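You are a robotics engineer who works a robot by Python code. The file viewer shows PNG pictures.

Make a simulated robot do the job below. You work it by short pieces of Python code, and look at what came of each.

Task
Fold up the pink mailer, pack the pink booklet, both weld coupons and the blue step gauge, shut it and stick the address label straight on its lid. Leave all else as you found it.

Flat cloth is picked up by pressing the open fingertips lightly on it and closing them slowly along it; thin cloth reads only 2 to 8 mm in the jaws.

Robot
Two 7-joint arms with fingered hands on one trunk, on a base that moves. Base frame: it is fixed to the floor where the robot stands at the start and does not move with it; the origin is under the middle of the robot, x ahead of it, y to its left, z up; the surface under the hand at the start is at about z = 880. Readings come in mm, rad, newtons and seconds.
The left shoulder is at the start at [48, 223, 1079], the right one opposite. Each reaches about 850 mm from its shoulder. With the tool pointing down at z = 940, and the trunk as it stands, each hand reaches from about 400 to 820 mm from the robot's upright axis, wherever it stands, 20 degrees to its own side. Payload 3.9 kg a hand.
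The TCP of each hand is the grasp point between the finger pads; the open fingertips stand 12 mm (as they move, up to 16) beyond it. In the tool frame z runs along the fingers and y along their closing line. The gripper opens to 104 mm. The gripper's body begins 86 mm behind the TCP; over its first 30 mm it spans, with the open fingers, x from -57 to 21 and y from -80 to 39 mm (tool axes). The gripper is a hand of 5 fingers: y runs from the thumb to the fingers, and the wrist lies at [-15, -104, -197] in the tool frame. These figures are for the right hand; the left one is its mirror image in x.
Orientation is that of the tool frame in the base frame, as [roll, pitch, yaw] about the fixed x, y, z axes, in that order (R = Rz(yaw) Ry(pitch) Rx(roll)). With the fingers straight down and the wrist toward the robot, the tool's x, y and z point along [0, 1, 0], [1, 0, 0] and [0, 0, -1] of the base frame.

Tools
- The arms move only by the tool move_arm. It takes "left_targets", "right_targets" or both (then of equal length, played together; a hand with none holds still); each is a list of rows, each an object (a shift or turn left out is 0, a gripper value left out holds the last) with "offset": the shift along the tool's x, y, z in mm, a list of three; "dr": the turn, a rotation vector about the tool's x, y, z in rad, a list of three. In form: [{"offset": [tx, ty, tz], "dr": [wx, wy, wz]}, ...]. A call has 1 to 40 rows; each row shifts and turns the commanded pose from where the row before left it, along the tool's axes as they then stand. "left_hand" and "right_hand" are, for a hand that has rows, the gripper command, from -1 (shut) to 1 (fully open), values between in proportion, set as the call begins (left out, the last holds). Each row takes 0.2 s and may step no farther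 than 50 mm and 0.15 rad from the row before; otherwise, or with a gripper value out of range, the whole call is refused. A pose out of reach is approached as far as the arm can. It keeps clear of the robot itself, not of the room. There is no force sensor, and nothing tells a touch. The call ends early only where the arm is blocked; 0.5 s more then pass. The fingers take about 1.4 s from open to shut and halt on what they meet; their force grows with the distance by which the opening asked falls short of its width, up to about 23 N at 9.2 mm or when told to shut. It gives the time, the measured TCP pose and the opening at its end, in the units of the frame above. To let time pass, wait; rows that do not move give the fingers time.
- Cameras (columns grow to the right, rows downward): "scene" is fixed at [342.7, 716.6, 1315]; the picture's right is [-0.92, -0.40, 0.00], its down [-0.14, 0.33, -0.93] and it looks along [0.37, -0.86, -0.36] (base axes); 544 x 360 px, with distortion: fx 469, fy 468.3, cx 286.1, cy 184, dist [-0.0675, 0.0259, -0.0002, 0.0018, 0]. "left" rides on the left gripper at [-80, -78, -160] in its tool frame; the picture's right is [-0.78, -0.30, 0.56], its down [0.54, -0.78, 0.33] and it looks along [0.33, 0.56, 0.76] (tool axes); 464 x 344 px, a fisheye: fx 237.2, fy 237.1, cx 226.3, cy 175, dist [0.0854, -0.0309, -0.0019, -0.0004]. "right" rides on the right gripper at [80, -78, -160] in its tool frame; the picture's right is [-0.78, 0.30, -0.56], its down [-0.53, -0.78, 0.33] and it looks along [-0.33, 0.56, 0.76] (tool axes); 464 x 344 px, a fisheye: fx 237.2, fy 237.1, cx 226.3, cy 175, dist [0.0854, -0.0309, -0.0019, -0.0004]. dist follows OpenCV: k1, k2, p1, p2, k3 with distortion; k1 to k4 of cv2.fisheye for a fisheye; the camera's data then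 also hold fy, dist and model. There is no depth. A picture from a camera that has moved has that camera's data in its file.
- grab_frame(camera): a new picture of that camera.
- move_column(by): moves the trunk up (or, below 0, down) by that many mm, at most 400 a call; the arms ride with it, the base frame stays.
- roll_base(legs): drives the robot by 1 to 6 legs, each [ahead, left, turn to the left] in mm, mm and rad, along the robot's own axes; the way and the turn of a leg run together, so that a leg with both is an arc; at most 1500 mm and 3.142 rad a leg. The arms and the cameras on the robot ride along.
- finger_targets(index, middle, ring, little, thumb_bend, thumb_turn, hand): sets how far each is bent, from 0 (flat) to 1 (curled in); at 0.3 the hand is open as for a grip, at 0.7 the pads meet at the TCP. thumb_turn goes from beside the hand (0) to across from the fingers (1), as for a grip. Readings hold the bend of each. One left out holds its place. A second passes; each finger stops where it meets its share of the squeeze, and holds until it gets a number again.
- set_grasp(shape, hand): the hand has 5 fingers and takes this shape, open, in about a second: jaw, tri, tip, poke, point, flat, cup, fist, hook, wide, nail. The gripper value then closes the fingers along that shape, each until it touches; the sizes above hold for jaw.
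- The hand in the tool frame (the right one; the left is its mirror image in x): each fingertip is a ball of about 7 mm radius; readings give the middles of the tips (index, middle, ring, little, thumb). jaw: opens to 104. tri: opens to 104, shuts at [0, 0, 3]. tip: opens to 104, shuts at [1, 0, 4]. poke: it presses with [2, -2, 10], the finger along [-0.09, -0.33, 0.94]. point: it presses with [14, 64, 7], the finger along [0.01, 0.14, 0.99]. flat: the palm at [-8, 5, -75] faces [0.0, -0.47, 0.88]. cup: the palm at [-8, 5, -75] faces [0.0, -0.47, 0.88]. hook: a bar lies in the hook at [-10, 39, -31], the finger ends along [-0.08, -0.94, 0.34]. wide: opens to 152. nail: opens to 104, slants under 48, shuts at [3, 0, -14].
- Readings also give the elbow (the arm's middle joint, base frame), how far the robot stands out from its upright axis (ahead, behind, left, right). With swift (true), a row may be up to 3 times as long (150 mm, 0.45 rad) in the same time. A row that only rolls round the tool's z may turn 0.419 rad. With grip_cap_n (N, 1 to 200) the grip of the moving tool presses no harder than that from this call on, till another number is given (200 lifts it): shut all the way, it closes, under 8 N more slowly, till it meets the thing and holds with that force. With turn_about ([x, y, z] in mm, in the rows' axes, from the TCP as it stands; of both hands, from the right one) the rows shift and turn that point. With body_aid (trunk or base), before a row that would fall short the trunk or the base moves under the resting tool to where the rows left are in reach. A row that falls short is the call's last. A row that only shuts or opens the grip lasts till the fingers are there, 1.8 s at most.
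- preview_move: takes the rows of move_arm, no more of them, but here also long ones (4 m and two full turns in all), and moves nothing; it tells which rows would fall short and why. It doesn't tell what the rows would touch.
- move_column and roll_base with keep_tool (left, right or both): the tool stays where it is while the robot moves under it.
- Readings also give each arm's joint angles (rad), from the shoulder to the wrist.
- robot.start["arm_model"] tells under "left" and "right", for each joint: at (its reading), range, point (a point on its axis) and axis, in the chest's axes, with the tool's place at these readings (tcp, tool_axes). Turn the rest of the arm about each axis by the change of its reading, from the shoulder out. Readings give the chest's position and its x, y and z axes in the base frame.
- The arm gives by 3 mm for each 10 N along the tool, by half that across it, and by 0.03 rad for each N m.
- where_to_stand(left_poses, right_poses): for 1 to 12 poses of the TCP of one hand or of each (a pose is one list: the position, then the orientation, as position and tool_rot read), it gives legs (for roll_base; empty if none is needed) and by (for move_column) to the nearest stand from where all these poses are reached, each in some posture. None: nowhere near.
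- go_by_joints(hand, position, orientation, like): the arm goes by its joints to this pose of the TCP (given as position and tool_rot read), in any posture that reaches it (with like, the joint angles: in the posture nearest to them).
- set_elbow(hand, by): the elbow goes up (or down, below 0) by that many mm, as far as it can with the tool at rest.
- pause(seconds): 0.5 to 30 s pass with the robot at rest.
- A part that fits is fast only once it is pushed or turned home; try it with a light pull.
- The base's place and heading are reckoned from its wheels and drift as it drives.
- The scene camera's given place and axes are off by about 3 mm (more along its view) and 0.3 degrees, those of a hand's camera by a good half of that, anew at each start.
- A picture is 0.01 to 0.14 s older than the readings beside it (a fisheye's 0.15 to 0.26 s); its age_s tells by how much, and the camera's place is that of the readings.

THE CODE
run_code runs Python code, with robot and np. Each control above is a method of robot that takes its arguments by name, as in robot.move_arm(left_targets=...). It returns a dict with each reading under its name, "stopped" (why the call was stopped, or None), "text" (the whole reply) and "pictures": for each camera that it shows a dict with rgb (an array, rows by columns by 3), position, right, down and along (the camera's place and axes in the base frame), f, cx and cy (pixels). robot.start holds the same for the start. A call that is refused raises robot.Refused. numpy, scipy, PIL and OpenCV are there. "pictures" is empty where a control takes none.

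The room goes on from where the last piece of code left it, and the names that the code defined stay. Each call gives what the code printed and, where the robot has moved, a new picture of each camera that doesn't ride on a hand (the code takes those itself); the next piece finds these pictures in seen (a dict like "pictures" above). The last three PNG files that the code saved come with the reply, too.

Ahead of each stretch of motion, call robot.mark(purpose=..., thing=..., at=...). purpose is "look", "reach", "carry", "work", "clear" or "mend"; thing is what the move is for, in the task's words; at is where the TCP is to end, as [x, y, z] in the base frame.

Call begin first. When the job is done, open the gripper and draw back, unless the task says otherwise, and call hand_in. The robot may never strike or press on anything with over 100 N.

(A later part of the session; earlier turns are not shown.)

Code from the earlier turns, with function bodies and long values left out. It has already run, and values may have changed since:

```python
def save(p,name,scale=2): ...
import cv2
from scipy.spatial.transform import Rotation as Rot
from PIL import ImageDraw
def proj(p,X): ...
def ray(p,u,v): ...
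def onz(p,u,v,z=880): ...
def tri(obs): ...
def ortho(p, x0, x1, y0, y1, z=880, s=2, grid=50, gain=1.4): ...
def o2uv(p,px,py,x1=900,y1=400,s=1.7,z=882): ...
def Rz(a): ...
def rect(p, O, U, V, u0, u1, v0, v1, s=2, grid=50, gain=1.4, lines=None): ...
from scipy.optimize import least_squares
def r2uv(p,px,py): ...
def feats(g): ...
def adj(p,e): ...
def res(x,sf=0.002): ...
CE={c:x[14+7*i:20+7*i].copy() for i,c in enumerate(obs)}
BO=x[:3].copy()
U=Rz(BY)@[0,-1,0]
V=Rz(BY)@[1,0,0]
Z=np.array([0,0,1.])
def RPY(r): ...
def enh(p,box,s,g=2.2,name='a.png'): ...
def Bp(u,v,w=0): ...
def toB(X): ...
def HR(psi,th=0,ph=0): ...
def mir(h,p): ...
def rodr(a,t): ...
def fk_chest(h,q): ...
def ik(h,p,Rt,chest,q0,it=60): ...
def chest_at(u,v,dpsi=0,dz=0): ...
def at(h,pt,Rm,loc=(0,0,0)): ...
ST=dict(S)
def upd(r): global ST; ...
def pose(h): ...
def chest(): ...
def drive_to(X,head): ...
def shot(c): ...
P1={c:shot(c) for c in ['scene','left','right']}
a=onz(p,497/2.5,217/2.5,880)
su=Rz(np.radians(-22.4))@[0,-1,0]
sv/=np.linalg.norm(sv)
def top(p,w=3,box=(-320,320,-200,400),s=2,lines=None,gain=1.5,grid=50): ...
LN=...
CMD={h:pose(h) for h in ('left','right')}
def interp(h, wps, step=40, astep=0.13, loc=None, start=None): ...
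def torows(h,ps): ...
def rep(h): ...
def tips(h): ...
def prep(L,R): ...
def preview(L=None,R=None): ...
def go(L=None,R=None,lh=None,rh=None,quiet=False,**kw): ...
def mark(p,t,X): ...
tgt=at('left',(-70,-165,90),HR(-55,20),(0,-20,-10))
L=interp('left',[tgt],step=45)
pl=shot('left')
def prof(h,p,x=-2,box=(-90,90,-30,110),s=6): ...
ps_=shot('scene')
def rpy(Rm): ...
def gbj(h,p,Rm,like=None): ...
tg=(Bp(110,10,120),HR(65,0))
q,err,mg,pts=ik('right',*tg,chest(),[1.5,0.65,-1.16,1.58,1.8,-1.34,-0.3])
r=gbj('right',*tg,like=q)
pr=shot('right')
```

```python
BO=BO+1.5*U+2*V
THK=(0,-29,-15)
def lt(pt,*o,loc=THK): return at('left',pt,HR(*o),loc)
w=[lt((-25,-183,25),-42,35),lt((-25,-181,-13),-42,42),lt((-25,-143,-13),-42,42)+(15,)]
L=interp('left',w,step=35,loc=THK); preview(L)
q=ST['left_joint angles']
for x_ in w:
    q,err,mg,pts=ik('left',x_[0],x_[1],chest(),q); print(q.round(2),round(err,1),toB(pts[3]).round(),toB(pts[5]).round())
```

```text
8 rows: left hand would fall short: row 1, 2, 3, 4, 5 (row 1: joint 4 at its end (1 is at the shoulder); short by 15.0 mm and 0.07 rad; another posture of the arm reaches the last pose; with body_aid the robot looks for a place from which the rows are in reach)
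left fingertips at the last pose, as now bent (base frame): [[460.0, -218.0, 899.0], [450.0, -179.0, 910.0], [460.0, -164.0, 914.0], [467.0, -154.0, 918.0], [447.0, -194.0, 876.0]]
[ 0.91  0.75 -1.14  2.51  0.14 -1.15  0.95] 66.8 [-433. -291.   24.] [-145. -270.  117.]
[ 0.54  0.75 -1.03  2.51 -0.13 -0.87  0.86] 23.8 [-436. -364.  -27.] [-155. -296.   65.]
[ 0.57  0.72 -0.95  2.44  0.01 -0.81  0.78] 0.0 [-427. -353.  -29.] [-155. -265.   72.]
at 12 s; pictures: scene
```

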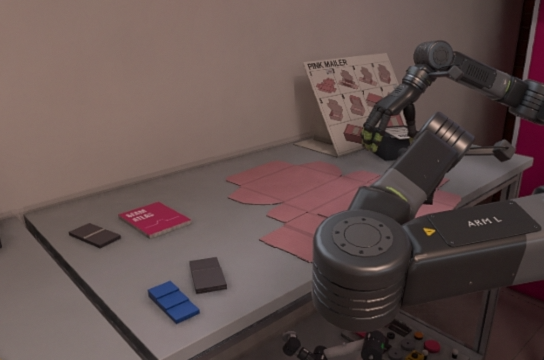

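```python
for uu in (35,55):
    w=[lt((uu-25,-172,45),-50,28),lt((uu-5,-177,-12),-42,42),lt((uu,-143,-13),-42,42)+(15,)]
    L=interp('left',w,step=35,loc=THK); preview(L)
    q=ST['left_joint angles']
    for x_ in w:
        q,err,mg,pts=ik('left',x_[0],x_[1],chest(),q); print(q.round(2),round(err,1),toB(pts[3]).round(),toB(pts[5]).round(),'cam',toB(x_[0]+x_[1]@[-80,-78,-160]).round())
```

```text
9 rows: every row is in reach
left fingertips at the last pose, as now bent (base frame): [[442.0, -276.0, 899.0], [432.0, -236.0, 910.0], [442.0, -221.0, 914.0], [449.0, -212.0, 918.0], [429.0, -252.0, 876.0]]
[ 1.24  0.64 -1.25  2.48  0.49 -1.14  0.94] 0.0 [-404. -225.   83.] [-116. -258.  170.] cam [ -24. -305.  150.]
[ 0.61  0.52 -1.13  2.46 -0.18 -1.01  0.81] 0.0 [-372. -332.  -57.] [-100. -299.   73.] cam [   0. -330.   63.]
[ 0.61  0.48 -1.03  2.37 -0.08 -0.94  0.72] 0.0 [-360. -327.  -61.] [ -95. -265.   72.] cam [   5. -296.   62.]
10 rows: every row is in reach
left fingertips at the last pose, as now bent (base frame): [[435.0, -295.0, 899.0], [426.0, -255.0, 910.0], [436.0, -240.0, 914.0], [443.0, -231.0, 918.0], [422.0, -271.0, 876.0]]
[ 1.27  0.56 -1.28  2.45  0.45 -1.17  0.98] 0.0 [-382. -211.   83.] [ -96. -258.  170.] cam [  -4. -305.  150.]
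[ 0.62  0.45 -1.15  2.43 -0.21 -1.05  0.8 ] 0.0 [-349. -324.  -65.] [ -80. -299.   73.] cam [  20. -330.   63.]
[ 0.62  0.41 -1.06  2.33 -0.11 -0.97  0.72] 0.0 [-339. -320.  -67.] [ -75. -265.   72.] cam [  25. -296.   62.]
at 12 s; pictures: scene
```

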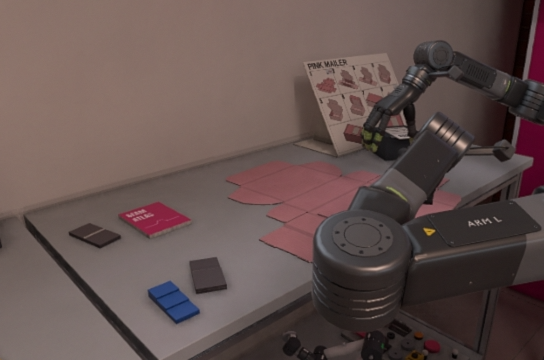

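```python
uu=35
w=[lt((uu-25,-172,45),-50,28),lt((uu-5,-177,-12),-42,42),lt((uu,-143,-13),-42,42)+(18,)]
mark('reach','pink mailer front wall',w[-1][0])
go(interp('left',w,step=35,loc=THK),lh=-0.17); print(ST['left_fingertips'],tips('left').round())
pl=shot('left'); save(pl,'a.png',2); pr=shot('right'); save(pr,'b.png',2.5)
```

```text
left tcp [  55.6 -119.4   -2.1] err [-0.5  0.1  2.6] rot err 0.004 w 42.6 q [ 0.98  0.61 -1.38  2.38 -0.2  -1.    1.15] elb [-392. -261.   15.]
[[-1.2, 27.6, -14.4], [9.4, -3.9, -48.0], [24.5, -7.0, -56.3], [35.3, -7.9, -61.7], [-1.0, -28.9, -14.7]] [[  64. -112.   27.]
 [  25. -139.   31.]
 [   9. -135.   35.]
 [  -2. -131.   38.]
 [  35. -143.  -11.]]
at 14 s; pictures: scene, a.png, b.png
```

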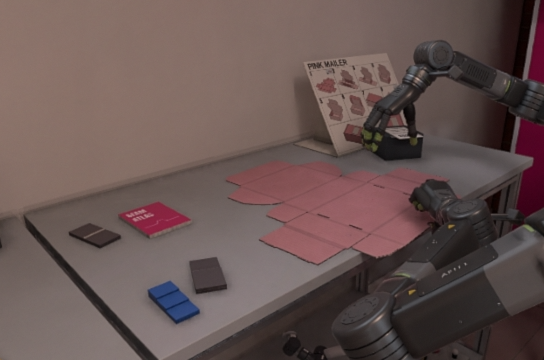

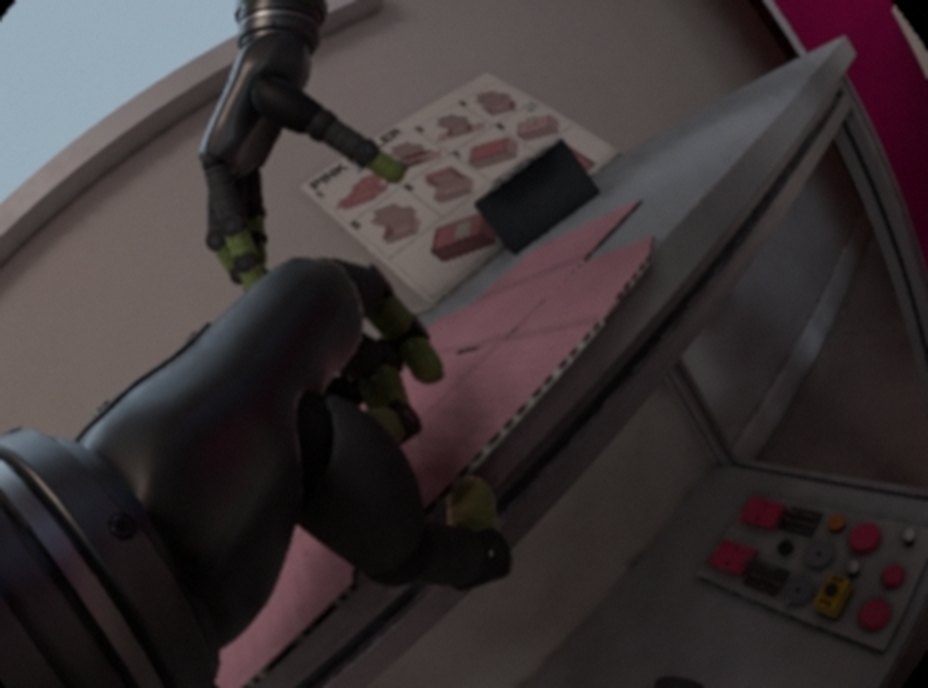

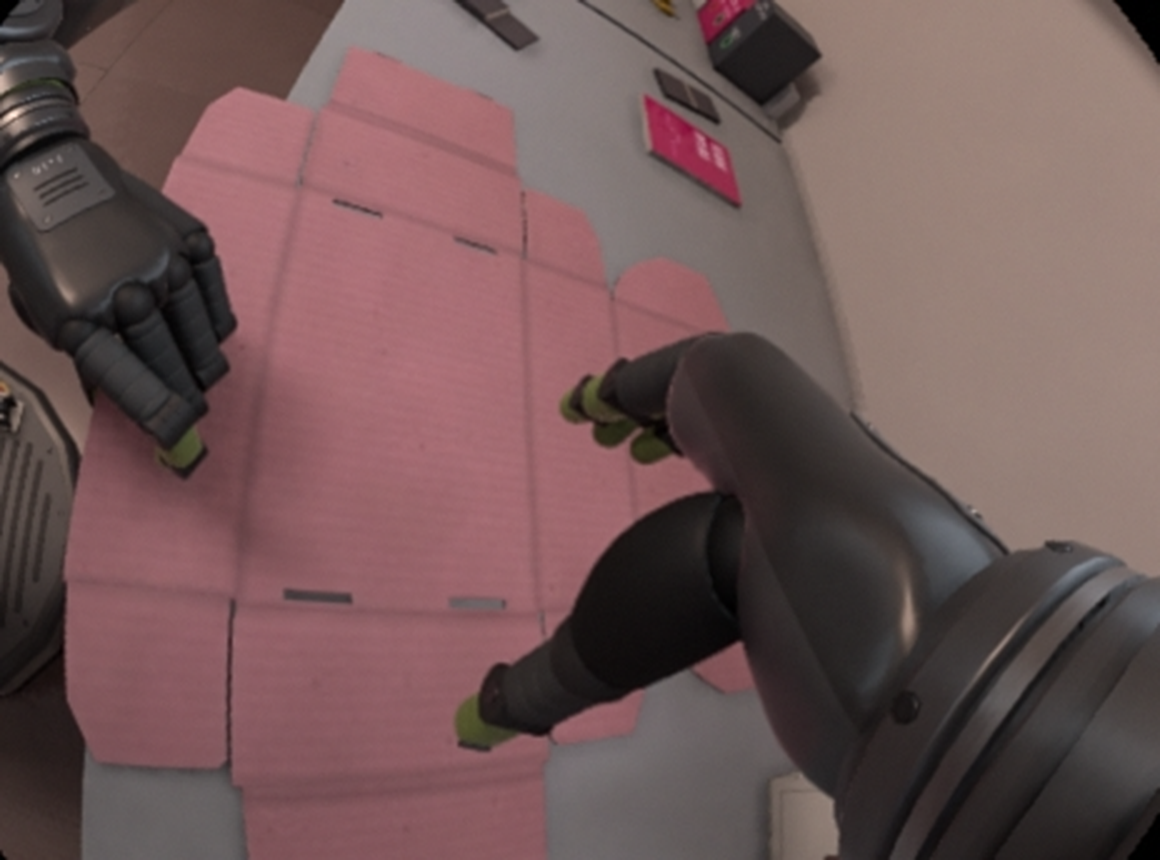

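```python
w=[lt((uu,-140,29),-42,32)]
mark('work','pink mailer front wall',w[-1][0])
go(interp('left',w,step=12,loc=THK)); print(tips('left').round()[-1])
pl=shot('left'); save(pl,'a.png',2); pr=shot('right'); save(pr,'b.png',2.5); ps_=shot('scene'); enh(ps_,(200,130,500,290),5,1.8,'c.png')
```

```text
left tcp [  54.3 -115.4   32.9] err [-2.5  0.4  1.3] rot err 0.002 w 43.6 q [ 1.22  0.55 -1.32  2.4   0.24 -1.2   1.08] elb [-376. -216.   67.]
[  32. -141.   30.]
at 16 s; pictures: scene, a.png, b.png, c.png
```

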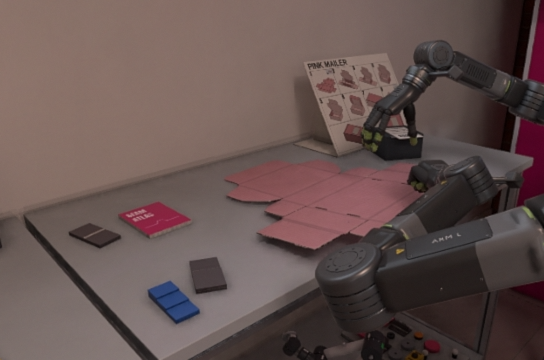

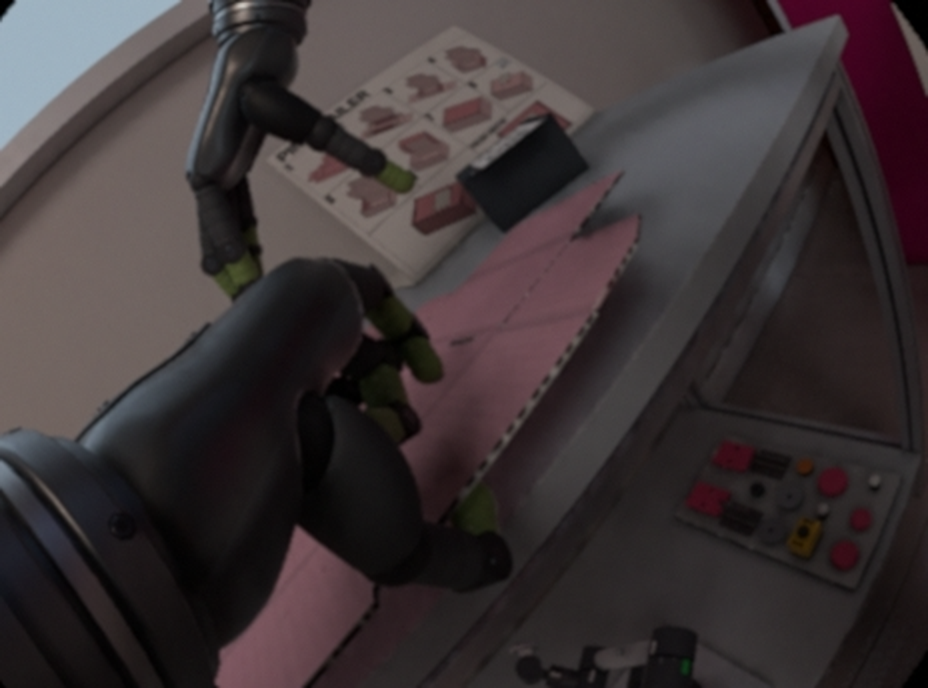

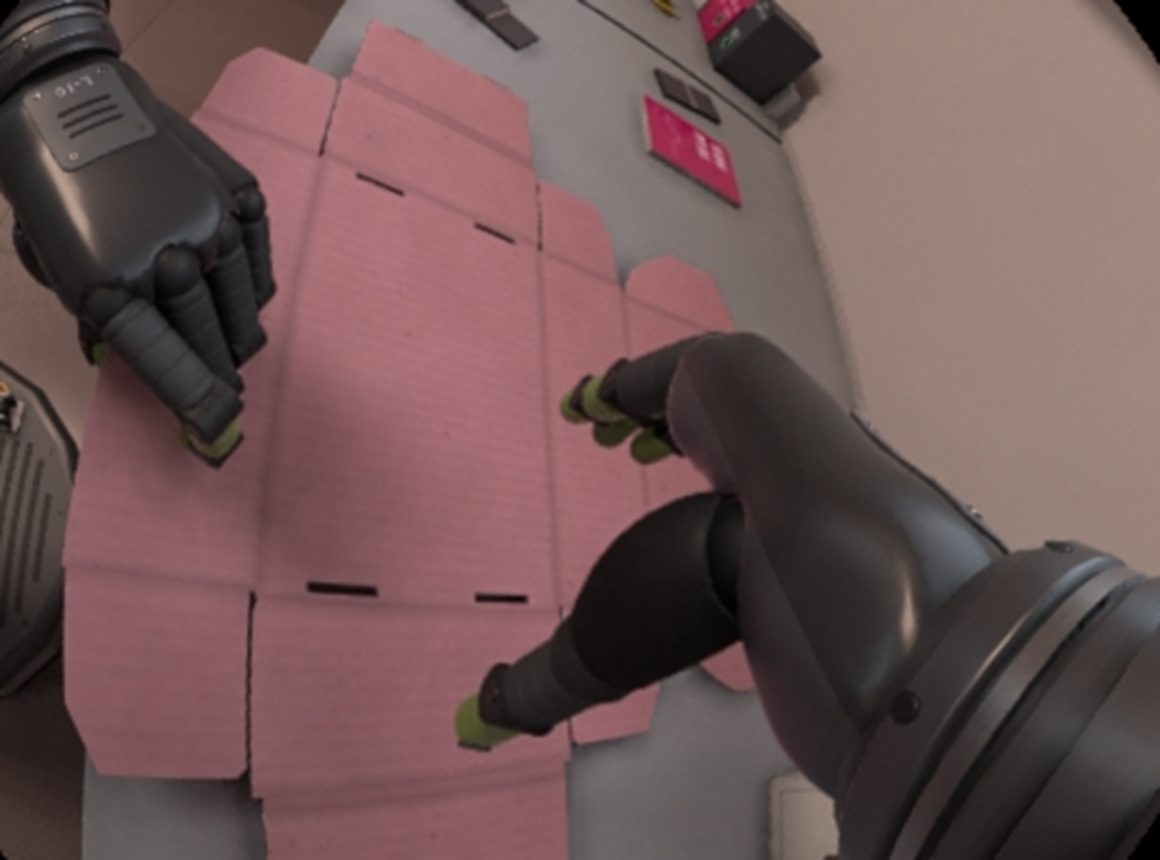

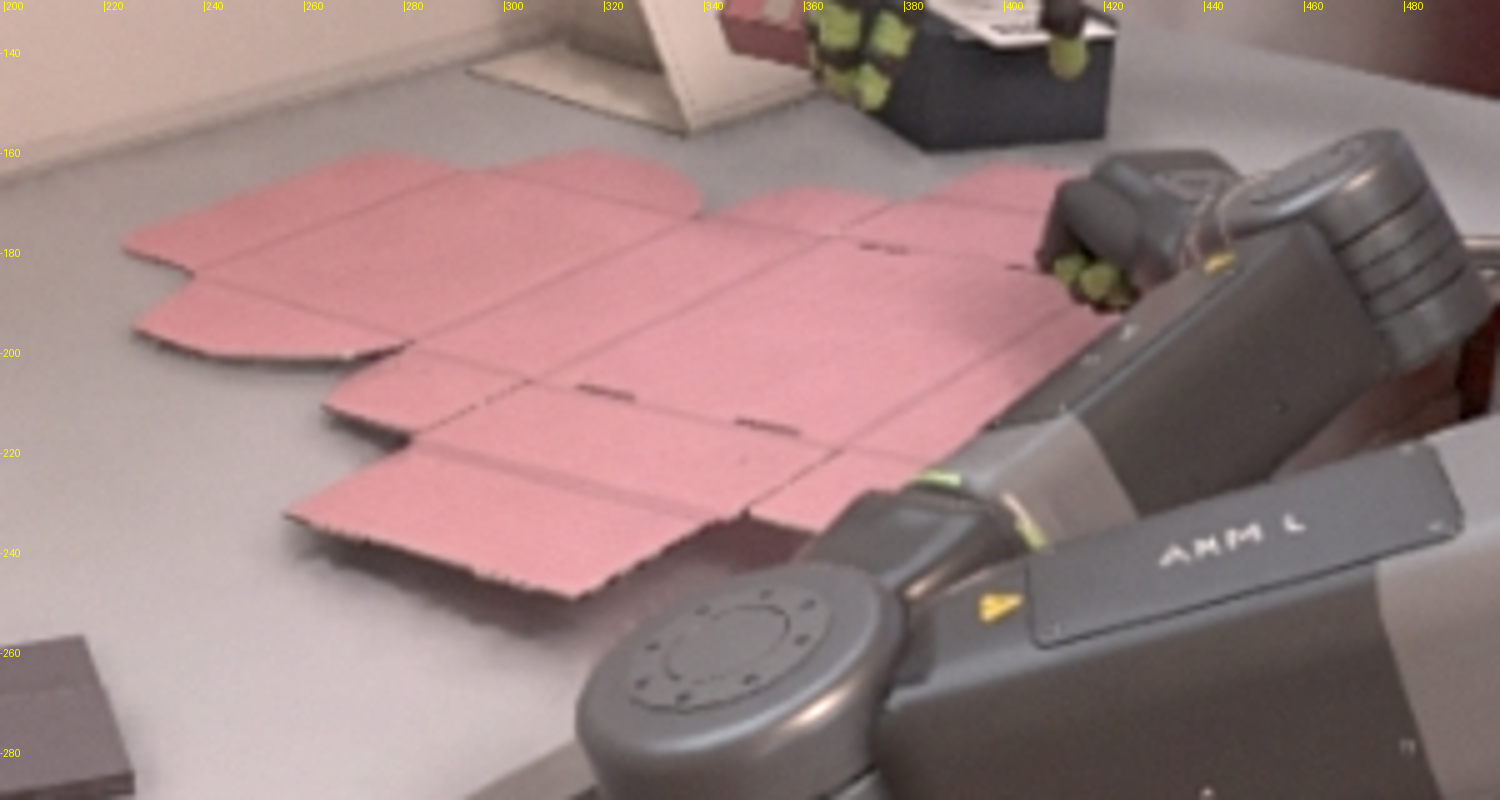

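```python
PICS=[]
def shot(c):
    r=robot.grab_frame(camera=c); upd(r); p=adj(r['pictures'][c],CE[c]); p['name']=c; PICS.append(p); return p
def shots(): return {c:shot(c) for c in ('scene','left','right')}
Wd,Dp,HF,HB,LL,LW=119.5,78.6,76.5,79,152,111
def mx(P,s): return [(s*a,b) for a,b in P]
yb=Dp+HB; yl=yb+LL
PAN={'base':(None,None,[(-Wd,-Dp),(Wd,-Dp),(Wd,Dp),(-Wd,Dp)]),
 'F':('base',((0,-Dp),(-1,0)),[(-118,-Dp),(-118,-Dp-HF),(-10,-Dp-HF),(-7,-Dp-HF+7),(0,-Dp-HF+10),(7,-Dp-HF+7),(10,-Dp-HF),(118,-Dp-HF),(118,-Dp)]),
 'B':('base',((0,Dp),(1,0)),[(-118,Dp),(-118,yb),(118,yb),(118,Dp)]),
 'lid':('B',((0,yb),(1,0)),[(-LW,yb),(-LW,yl),(LW,yl),(LW,yb)]),
 'T':('lid',((0,yl),(1,0)),[(-106,yl),(-106,yl+56),(-101,yl+67),(-90,yl+71),(90,yl+71),(101,yl+67),(106,yl+56),(106,yl)])}
for s,n in ((-1,'L'),(1,'R')):
    ax=(0,-s)
    PAN['eF'+n]=('F',((s*118,0),ax),mx([(118,-Dp-2.5),(192,-Dp-2.5),(192,-Dp-58),(170,-Dp-72),(118,-Dp-75)],s))
    PAN['eB'+n]=('B',((s*118,0),ax),mx([(118,Dp+3.5),(192,Dp+3.5),(192,Dp+60),(170,Dp+73),(118,Dp+77)],s))
    PAN['d'+n]=('lid',((s*LW,0),ax),mx([(LW,160),(135,168),(155,187),(172,212),(179,228),(179,280),(LW,303)],s))
    PAN['o'+n]=('base',((s*Wd,0),ax),mx([(Wd,-79),(198,-79),(198,79),(Wd,79)],s))
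    PAN['s'+n]=('o'+n,((s*198,0),ax),mx([(198,-76),(206,-76),(206,76),(198,76)],s))
    PAN['i'+n]=('s'+n,((s*206,0),ax),mx([(206,-75),(282,-73),(282,-54),(285,-52),(285,-30),(282,-28),(282,28),(285,30),(285,52),(282,54),(282,73),(206,75)],s))
SLOTS=[[(s*112,t*26),(s*118,t*26),(s*118,t*58),(s*112,t*58)] for s in(-1,1) for t in(-1,1)]
BX=dict(u=0,v=0,w=3,yaw=0,pitch=0,roll=0,**{k:0 for k in PAN if k!='base'})
def frames(b):
    B2W=np.stack([U,V,Z],1)
    Rb=B2W@Rot.from_euler('yxz',[b['roll'],b['pitch'],b['yaw']],degrees=True).as_matrix()
    Fm={'base':(Rb,Bp(b['u'],b['v'],b['w']))}
    for k,(par,hg,poly) in PAN.items():
        if par is None: continue
        Rp,tp=Fm[par]; p=np.array([*hg[0],0.]); Rh=rodr(np.array([*hg[1],0.]),np.radians(b[k]))
        Fm[k]=(Rp@Rh,tp+Rp@(p-Rh@p))
    return Fm
def bpt(b,k,x,y,z=0): Rm,t=frames(b)[k]; return Rm@[x,y,z]+t
def polys(b):
    Fm=frames(b); out={}
    for k,(par,hg,poly) in PAN.items(): out[k]=np.c_[np.array(poly,float),np.zeros(len(poly))]@Fm[k][0].T+Fm[k][1]
    for i,sl in enumerate(SLOTS): out['slot%d'%i]=np.c_[np.array(sl,float),np.zeros(4)]@Fm['base'][0].T+Fm['base'][1]
    return out
def over(p,b=None,box=None,s=2.6,g=1.7,name=None,pts=None,only=None):
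    H_,W__=p['rgb'].shape[:2]; box=box or (0,0,W__,H_)
    im=enh(p,box,s,g,None); d=ImageDraw.Draw(im)
    f=lambda X:[((a-box[0]+.5)*s,(c-box[1]+.5)*s) for a,c in proj(p,X)]
    if b is not None:
        for k,P in polys(b).items():
            if only and k not in only: continue
            for i in range(len(P)):
                seg=f(np.linspace(P[i],P[(i+1)%len(P)],8))
                if min(x_[0] for x_ in seg)>-5000: d.line(seg,fill=(0,255,255) if k[0] in 'eds' else (0,255,0))
    if pts is not None:
        for c in f(np.array(pts)): d.ellipse([c[0]-3,c[1]-3,c[0]+3,c[1]+3],outline=(255,255,0))
    if name: im.save(name)
    return im
def fit(b,keys,obs_,prior=None):
    # obs_: (pic,panel,x,y,u,v)
    def rs(x):
        bb=dict(b); bb.update(zip(keys,x)); Fm=frames(bb)
        r=[proj(p,Fm[k][0]@[x_,y_,0]+Fm[k][1])[0]-[a,c] for p,k,x_,y_,a,c in obs_]
        return np.r_[np.concatenate(r),(x-[b[k] for k in keys])*0.02]
    s=least_squares(rs,[b[k] for k in keys]); bb=dict(b); bb.update(zip(keys,s.x))
    print({k:round(bb[k],1) for k in keys},'res',s.fun[:2*len(obs_)].reshape(-1,2).round(1).tolist()); return bb
C=shots()
b=dict(BX,v=5,w=31,pitch=-4.3)
over(C['right'],b,name='a.png'); over(C['scene'],b,(200,130,500,290),5,name='b.png')
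rect(C['left'],Bp(0,0,0),U,V,-50,450,-200,-50,s=3,grid=25,gain=3,lines=[[(-190,-103),(300,-147)]]).save('c.png')
```

```text
at 16 s; pictures: a.png, b.png, c.png
```

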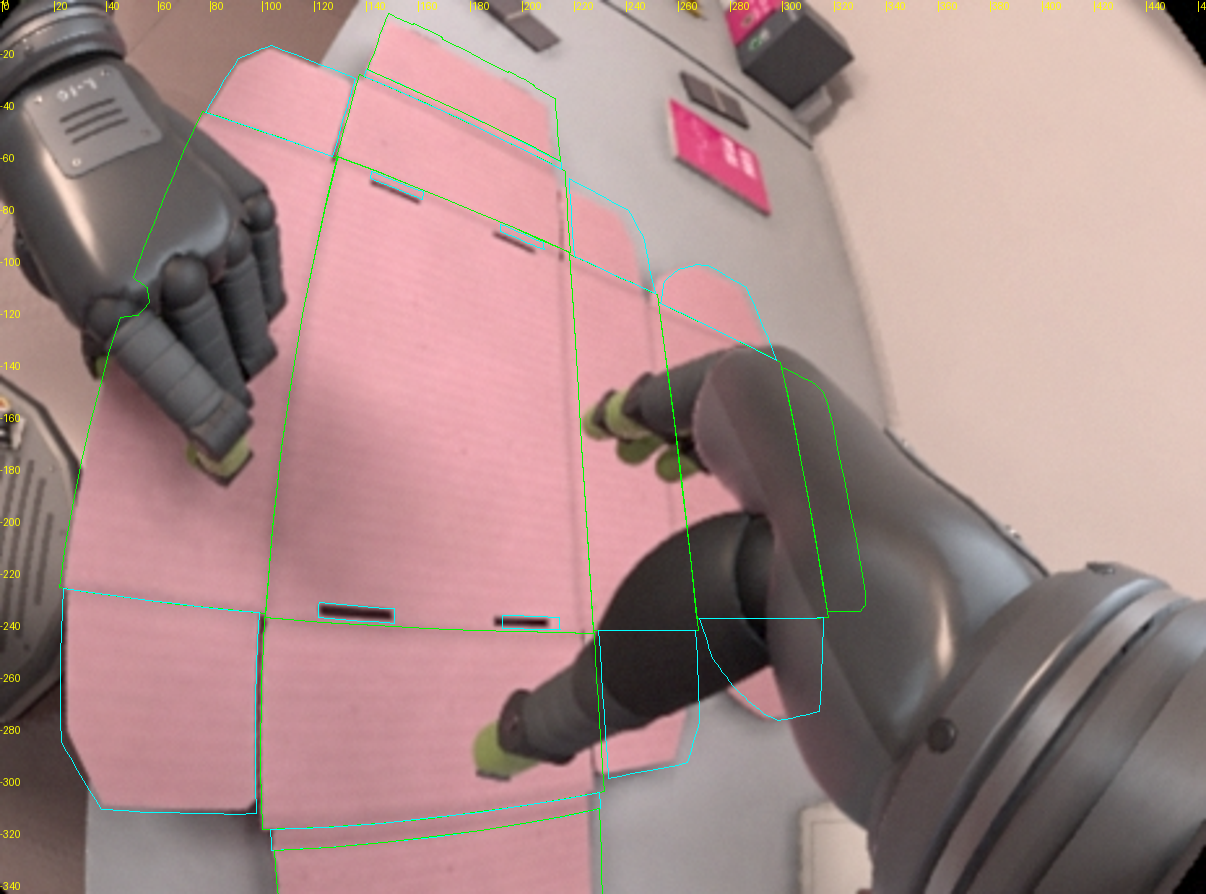

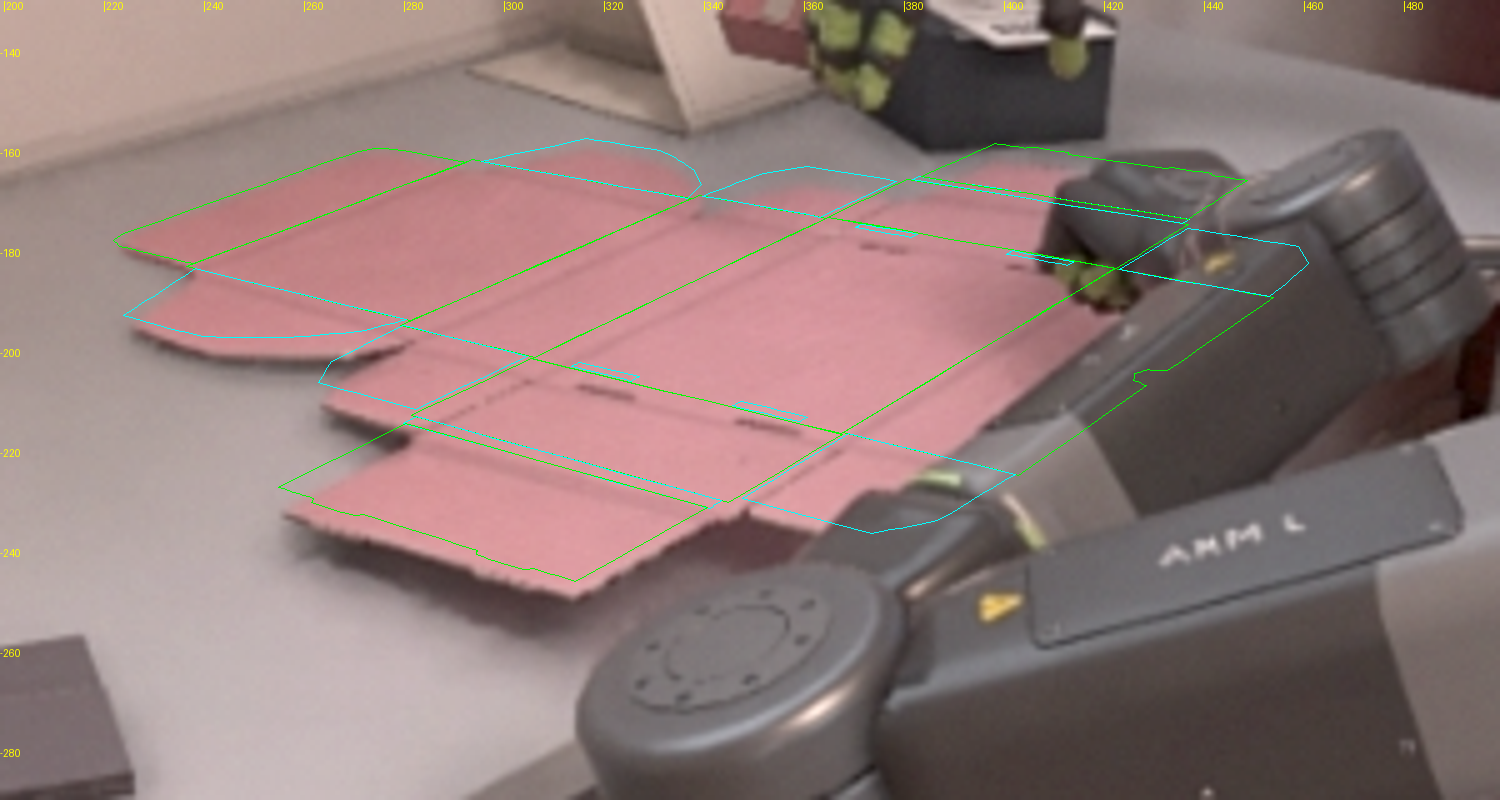

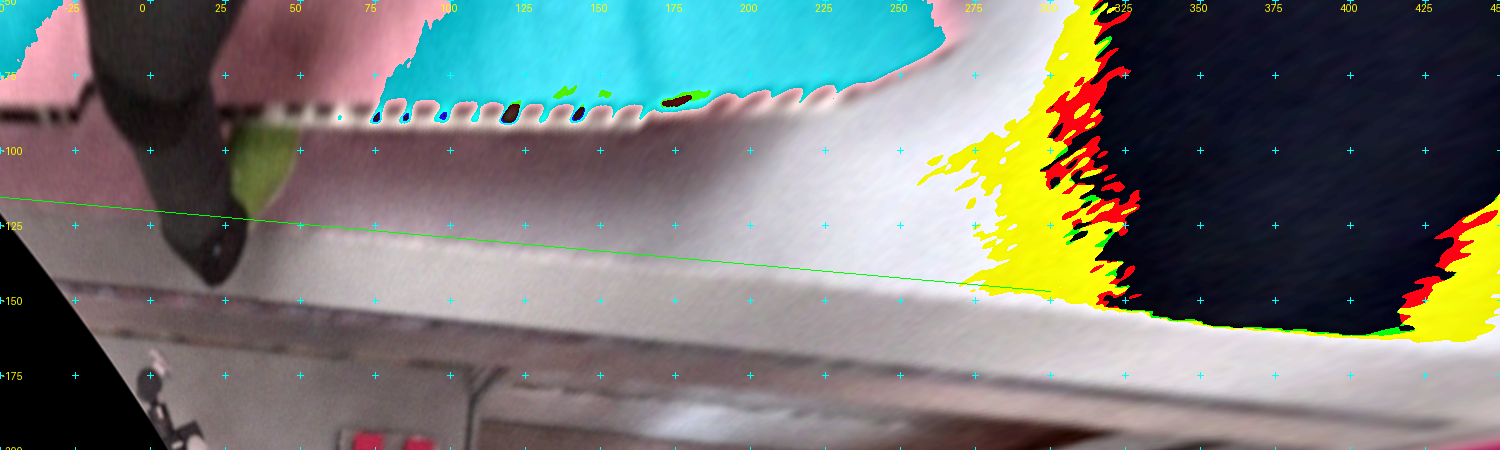

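```python
def px(p,box,s):
    return lambda k,x,y,a,c:(p,k,x,y,a/s+box[0]-.5,c/s+box[1]-.5)
f=px(C['scene'],(200,130),5); g=px(C['right'],(0,0),2.6)
ob=[f('dL',-179,280,133,328),f('B',-111,yb,412,343),f('base',-Wd,Dp,530,381),f('base',-Wd,-Dp,835,452),f('iL',-282,73,286,515),f('iL',-282,-73,578,596),f('base',-115,42,606,393),f('base',-115,-42,767,426),f('base',115,42,884,248),f('B',111,yb,700,216),f('lid',-106,yl,193,274),f('lid',106,yl,478,170),
 g('base',-115,-42,395,190),g('base',-115,42,515,241),g('base',115,-42,356,611),g('base',115,42,521,622),g('base',-Wd,-Dp,333,157),g('F',118,-Dp-HF,65,590),g('F',-118,-Dp-HF,205,113),g('iL',-282,-73,386,22),g('iL',-282,73,548,104)]
b=fit(b,['u','v','w','yaw','pitch','roll','F','B','lid','oL'],ob)
print(toB(bpt(b,'dR',179,228)),toB(bpt(b,'lid',0,yl)),toB(bpt(b,'B',0,yb)),toB(bpt(b,'F',35,-150)))
# label box
lb=tri([(C['scene'],929/5+199.5,152/5+129.5),(P1['right'],503/2.5-.5,352/2.5-.5)]); print('lb',toB(lb[0]),lb[1])
rect(P1['left'],Bp(0,0,0),U,V,200,550,0,350,s=2.5,gain=2.0).save('a.png')
rect(P1['right'],Bp(0,0,0),U,V,200,550,0,350,s=2.5,gain=2.0).save('b.png')
rect(C['scene'],Bp(0,0,70),U,V,200,550,0,350,s=2.5,gain=2.0).save('c.png')
```

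```text
{'u': np.float64(-0.8), 'v': np.float64(4.6), 'w': np.float64(23.9), 'yaw': np.float64(0.0), 'pitch': np.float64(-6.2), 'roll': np.float64(0.1), 'F': np.float64(-0.3), 'B': np.float64(1.4), 'lid': np.float64(2.5), 'oL': np.float64(-0.6)} res [[-1.9, 0.0], [-0.3, -0.2], [0.4, -0.3], [1.0, -1.5], [-1.3, -0.3], [-0.6, 0.4], [-0.3, -0.5], [0.4, -0.3], [0.2, -0.0], [-1.8, 0.5], [0.0, -0.1], [-2.4, 0.3], [-0.5, 0.3], [0.2, 1.0], [-1.0, 0.8], [0.5, 0.4], [0.9, 1.5], [-1.4, -1.3], [-1.0, 0.3], [-0.5, -1.1], [-0.3, 1.0]]
[178.10792078 231.78790509   5.66702416] [ -0.90992513 313.29390655   2.67661053] [ -0.87621229 161.41749329   8.80473901] [  34.22261921 -144.60992843   39.59625116]
lb [308.0240643  135.08278751   3.59606204] [array([-0.7, -0.6]), array([-0.6,  1.3])]
at 16 s; pictures: a.png, b.png, c.png
```

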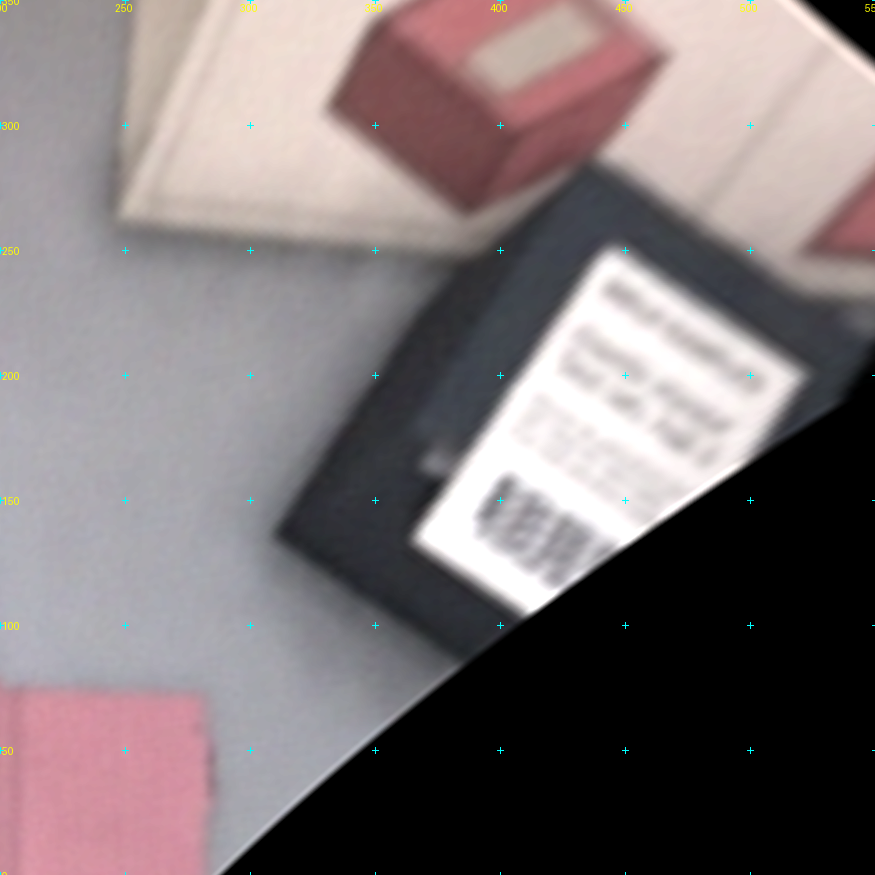

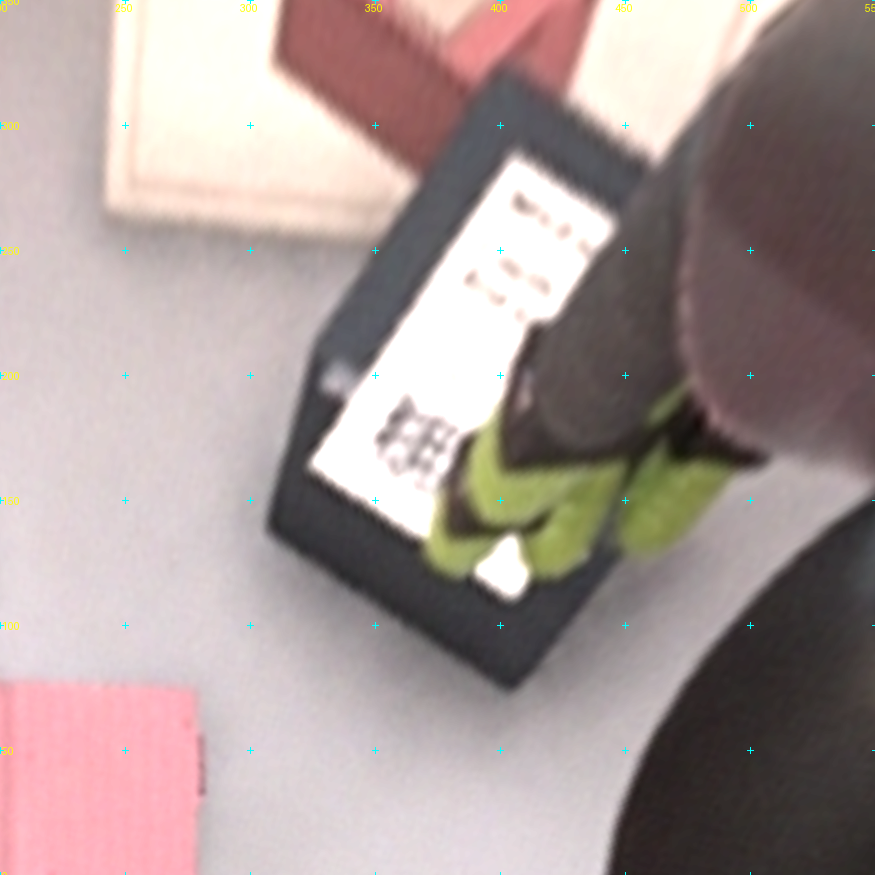

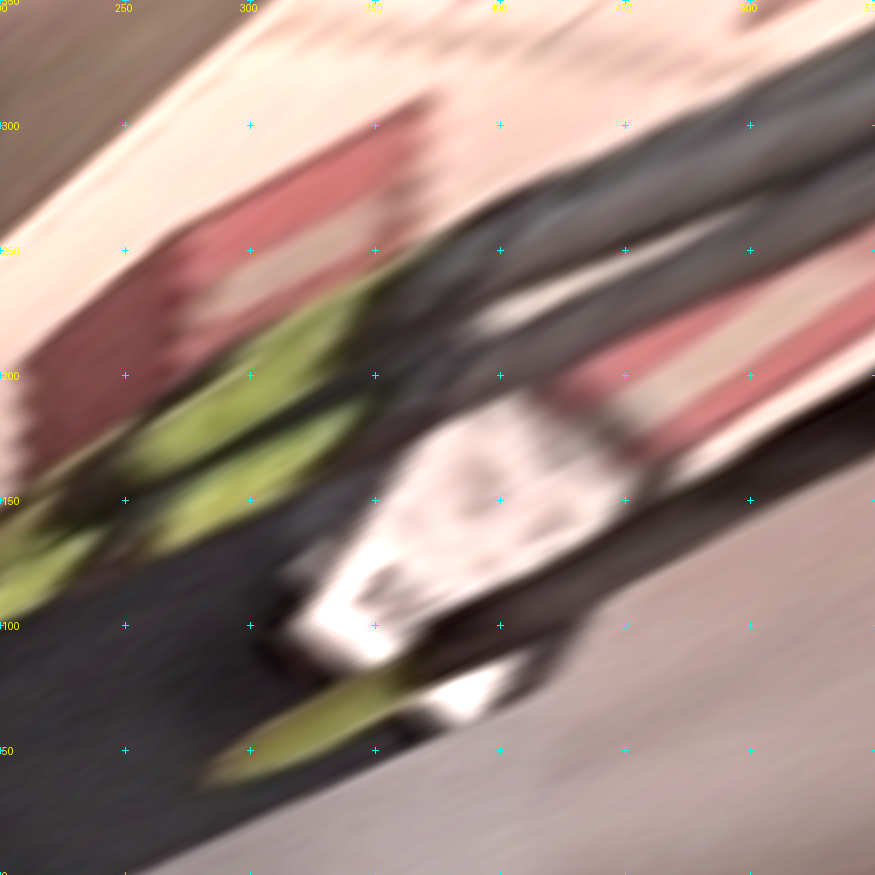

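```python
mark('reach','pink mailer lid',Bp(230,160,10))
upd(robot.set_grasp(shape='point',hand='right')); print(ST['right_fingertips'],ST['right_bend'])
upd(robot.finger_targets(index=0,hand='right')); print(ST['right_fingertips'],ST['right_bend'])
pr=shot('right'); save(pr,'a.png',2); prof('right',pr,x=12,box=(-90,130,-30,110),s=5).save('b.png')
pl=shot('left'); enh(pl,(40,0,260,150),5,2.5,'c.png')
```

```text
[[13.2, 64.3, 0.2], [-10.3, -8.2, -55.2], [-25.0, -10.7, -55.9], [-38.1, -10.9, -59.5], [17.8, 33.4, -27.2]] [0.28, 0.98, 0.96, 0.95, 0.97, 0.58]
[[11.0, 92.5, -19.3], [-9.5, -7.2, -57.3], [-24.5, -9.5, -62.2], [-37.0, -9.9, -64.7], [16.5, 32.0, -25.4]] [0.03, 1.0, 0.99, 0.98, 0.99, 0.87]
at 19 s; pictures: scene, a.png, b.png, c.png
```

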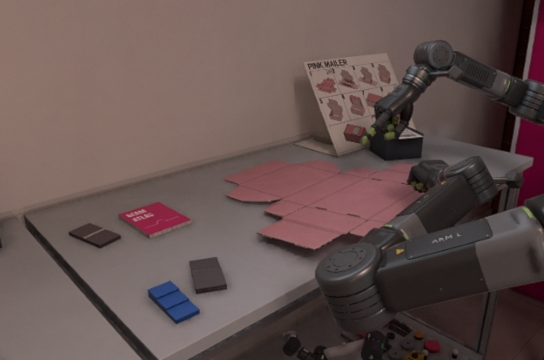

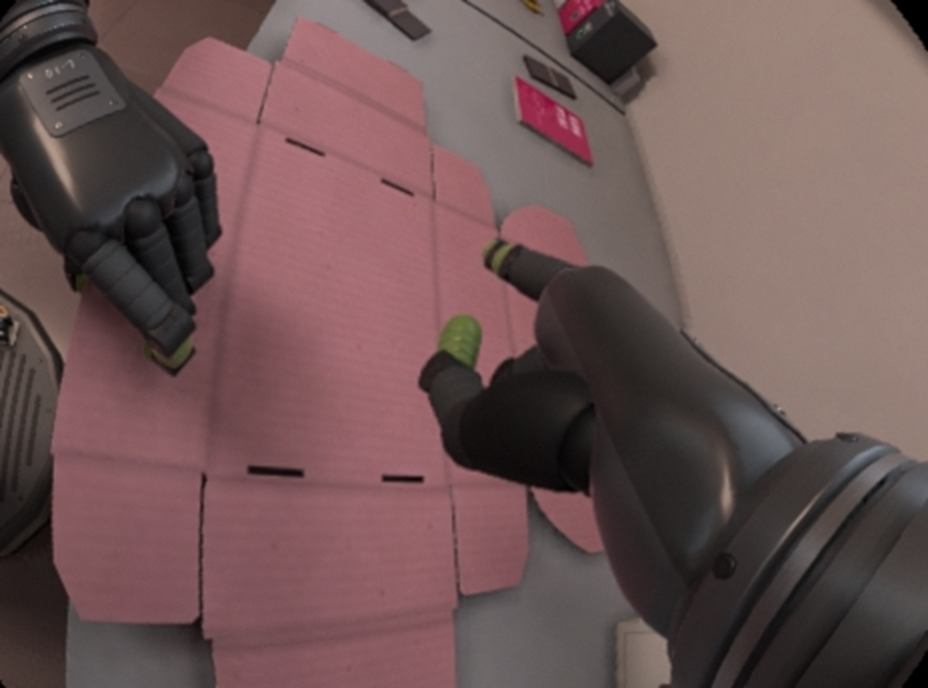

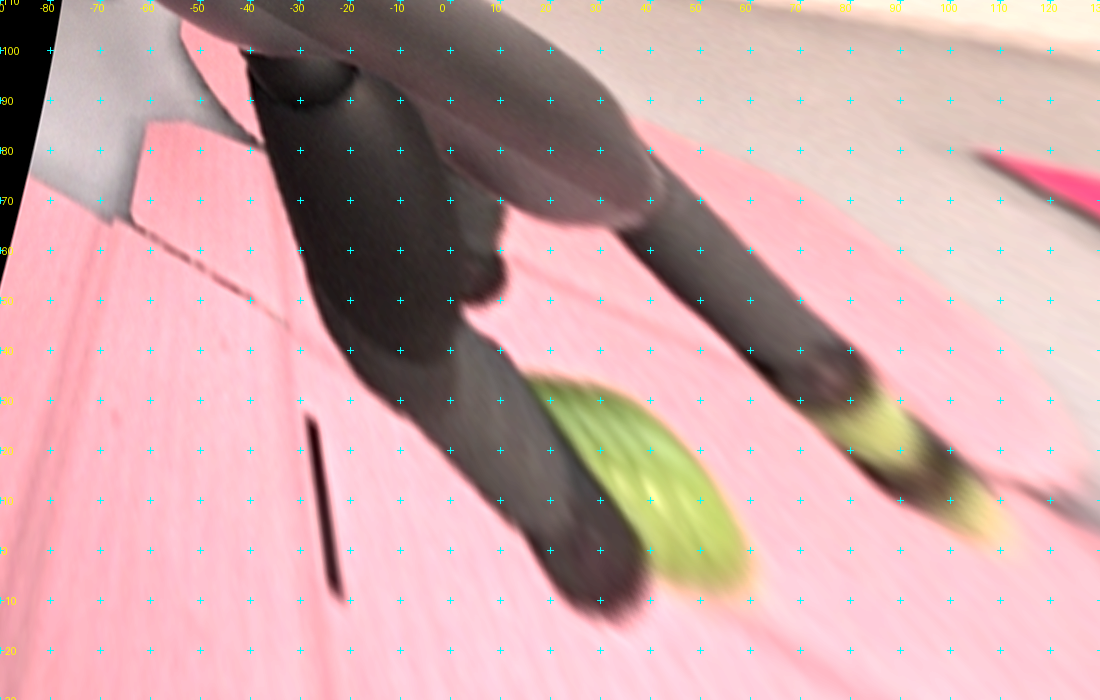

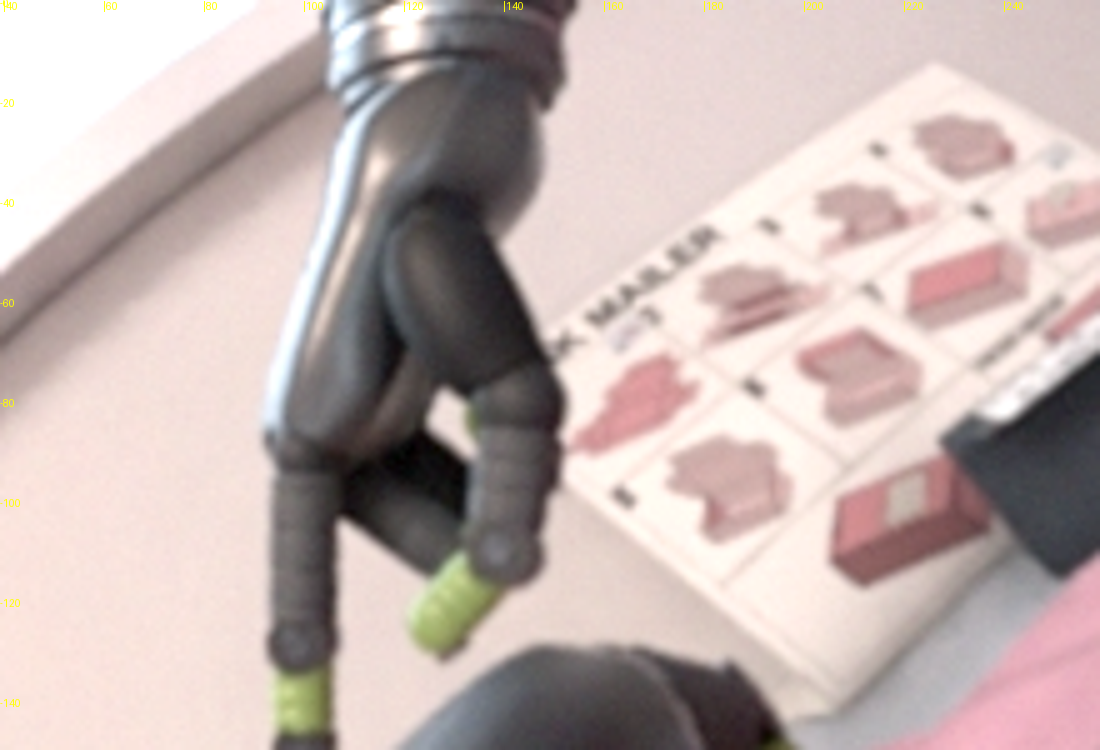

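```python
from matplotlib.path import Path as MPath
```

```text
Traceback (most recent call last):
  File "code22", line 2, in <module>
    from matplotlib.path import Path as MPath
ModuleNotFoundError: No module named 'matplotlib'
at 19 s; pictures: none, as the robot has not moved
```

```python
def chain(a,b_,r0,r1,n=4,nm=''): return [(nm,*(np.array(a,float)+(np.array(b_,float)-a)*t),r0+(r1-r0)*t) for t in np.linspace(0,1,n)]
BODY=[('wrist',-15,-104,-197,42),('wrist',-15,-71,-153,33),('wrist',-15,-55,-130,31),('cam',80,-78,-160,24),('cam',40,-80,-165,12)]
BODY+=[('palm',x_,-33,-110,20) for x_ in (0,-15,-35)]+[('palm',x_,-3,-96,16) for x_ in (5,-15,-40)]+[('knuck',x_,25,-82,13) for x_ in (9,-9,-27,-45)]
MCP=[(9,25,-80),(-9,26,-82),(-27,25,-80),(-45,22,-78)]
def finger(i,tip):
    m=np.array(MCP[i],float); t=np.array(tip,float); Lf=[91,93,90,72][i]; l1=Lf*.5; d=t-m; D=np.linalg.norm(d); e=d/D
    n=np.array([0,e[2],-e[1]]); n/=np.linalg.norm(n); l2=Lf*.5 if D>0.8*Lf else Lf*.42
    a=np.clip((l1**2-l2**2+D*D)/(2*D),-l1,l1); pip=m+a*e+n*np.sqrt(max(0,l1**2-a*a))
    return chain(m,pip,9,9,4,'f%d'%i)+chain(pip,t,9,7.5,5,'f%d'%i)[:-1]+[('t%d'%i,*t,7.2)]
def thumb(tip,ip=None):
    m=np.array([3,-33,-92.]); t=np.array(tip,float)
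    if ip is None: k=m+(t-m)*.42+[0,-3,0]; ip=m+(t-m)*.78
    else: ip=np.array(ip,float); k=m+(ip-m)*.52+[0,-5,0]
    return chain(m,k,17,13,3,'th')+chain(k,ip,11,10,4,'th')+chain(ip,t,10,8.5,3,'th')[:-1]+[('tt',*t,8.5)]
def hmodel(ft,h='right',ip=None):
    ft=[mir(h,t) for t in ft]; M=list(BODY)
    for i in range(4): M+=finger(i,ft[i])
    M+=thumb(ft[4],ip)
    return [m[0] for m in M],np.array([m[1:] for m in M],float)
def seg_d(P,a,c):
    d=c-a; t=np.clip((P-a)@d/(d@d),0,1); return np.linalg.norm(P-a-t[:,None]*d,axis=1)
def poly_d(P,poly):
    Q=np.array(poly,float); d2=np.min([seg_d(P[:,:2],Q[i],Q[(i+1)%len(Q)]) for i in range(len(Q))],0)
    ins=np.array([cv2.pointPolygonTest(Q.astype(np.float32),(float(x_),float(y_)),False)>=0 for x_,y_ in P[:,:2]])
    return np.where(ins,0,d2)
DISP=[(310,137),(404,75),(463,166),(369,228)]; LAB=[(312,101),(372,62),(430,150),(370,189)]
def clear(h,ps,M,b=None,th=8,skip=(),other=None,pr=True):
    nm,S_=M; X=ps[0]+(S_[:,:3]*([-1,1,1] if h=='left' else 1))@ps[1].T; r=S_[:,3]; Xb=toB(X); out=[]
    def add(k,d):
        seen_=set()
        for i in np.argsort(d):
            if d[i]>=th or len(seen_)>=2: break
            if nm[i] not in seen_ and (k,nm[i]) not in skip: out.append('%s/%s %.0f'%(k,nm[i],d[i])); seen_.add(nm[i])
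    if b is not None:
        Fm=frames(b)
        for k in PAN:
            P=(X-Fm[k][1])@Fm[k][0]; add(k,np.hypot(poly_d(P,PAN[k][2]),P[:,2]+1.3)-r-1.3)
    edge=-122-0.089*Xb[:,0]
    add('table',np.hypot(np.maximum(0,edge-Xb[:,1]),np.maximum(0,Xb[:,2]))-r)
    add('disp',np.hypot(poly_d(Xb,DISP),np.maximum(0,Xb[:,2]-72))-r-10); add('label',np.hypot(poly_d(Xb,LAB),Xb[:,2]-73)-r-10)
    add('sheet',np.hypot(np.maximum(0,247-Xb[:,0]),np.maximum(0,(265-0.089*(Xb[:,0]-247)+0.53*Xb[:,2]-Xb[:,1])*.88))-r-10)
    if other is not None:
        ho='left' if h=='right' else 'right'; po,Mo=other; Xo=po[0]+(Mo[1][:,:3]*([-1,1,1] if ho=='left' else 1))@po[1].T
        add('hand',(np.linalg.norm(X[:,None]-Xo[None],axis=2)-Mo[1][:,3]).min(1)-r-10)
    return out
MPT=hmodel(ST['right_fingertips'],'right',ip=(21,10,-23)); IDX=(11,92.5,-19.3)
MNL=hmodel(ST['left_fingertips'],'left',ip=(0,-48,-20))
def rt(pt,*o,loc=IDX): return at('right',pt,HR(*o),loc)
def lifted(al):
    bb=dict(BX,pitch=-(al+2.2),B=1.5,lid=2.3,T=0.8,u=-1)
    e=toB(bpt(bb,'T',0,yl+71)); bb['v']+=385-e[1]; bb['w']+=3-e[2]; return bb
bl=lifted(20); print([toB(bpt(bl,*k)).round() for k in [('F',35,-143,-11.5),('dR',179,228),('dR',165,202),('eBR',192,139),('iR',282,73),('iR',282,-73)]])
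for pt,o in [((205,205,120),(62,5)),((198,208,22),(58,6)),((152,232,20),(58,6)),((150,234,40),(60,18))]:
    ps=rt(pt,*o); q,err,mg,pts=ik('right',*ps,chest(),ST['right_joint angles']); print(pt,round(err),q.round(2),toB(pts[5]).round(),clear('right',ps,MPT,bl,th=15))
```

```text
[array([  34., -110.,  173.]), array([178., 240.,  50.]), array([164., 215.,  58.]), array([191., 156.,  79.]), array([281.,  94., 102.]), array([281., -41., 158.])]
(205, 205, 120) 8 [ 1.73  0.39 -0.78  0.3   1.49 -1.54 -1.18] [402. 121. 280.] []
(198, 208, 22) 0 [ 1.48  0.47 -0.79  0.55  1.54 -1.36 -1.1 ] [394. 116. 178.] ['table/th 7', 'table/tt 13', 'disp/th -18', 'disp/palm -3', 'label/th -4', 'label/wrist 3']
(152, 232, 20) 0 [ 1.56  0.29 -0.71  0.28  1.43 -1.32 -1.18] [348. 140. 176.] ['dR/f0 4', 'iR/cam 6', 'table/th 5', 'table/tt 11', 'disp/wrist 9']
(150, 234, 40) 1 [ 1.56  0.27 -0.46  0.13  1.43 -1.3  -1.41] [373. 135. 148.] ['dR/f0 -6', 'dR/t0 2', 'iR/cam -11', 'table/th 8', 'disp/wrist -10', 'disp/palm 13', 'label/wrist 3']
at 19 s; pictures: none, as the robot has not moved
```

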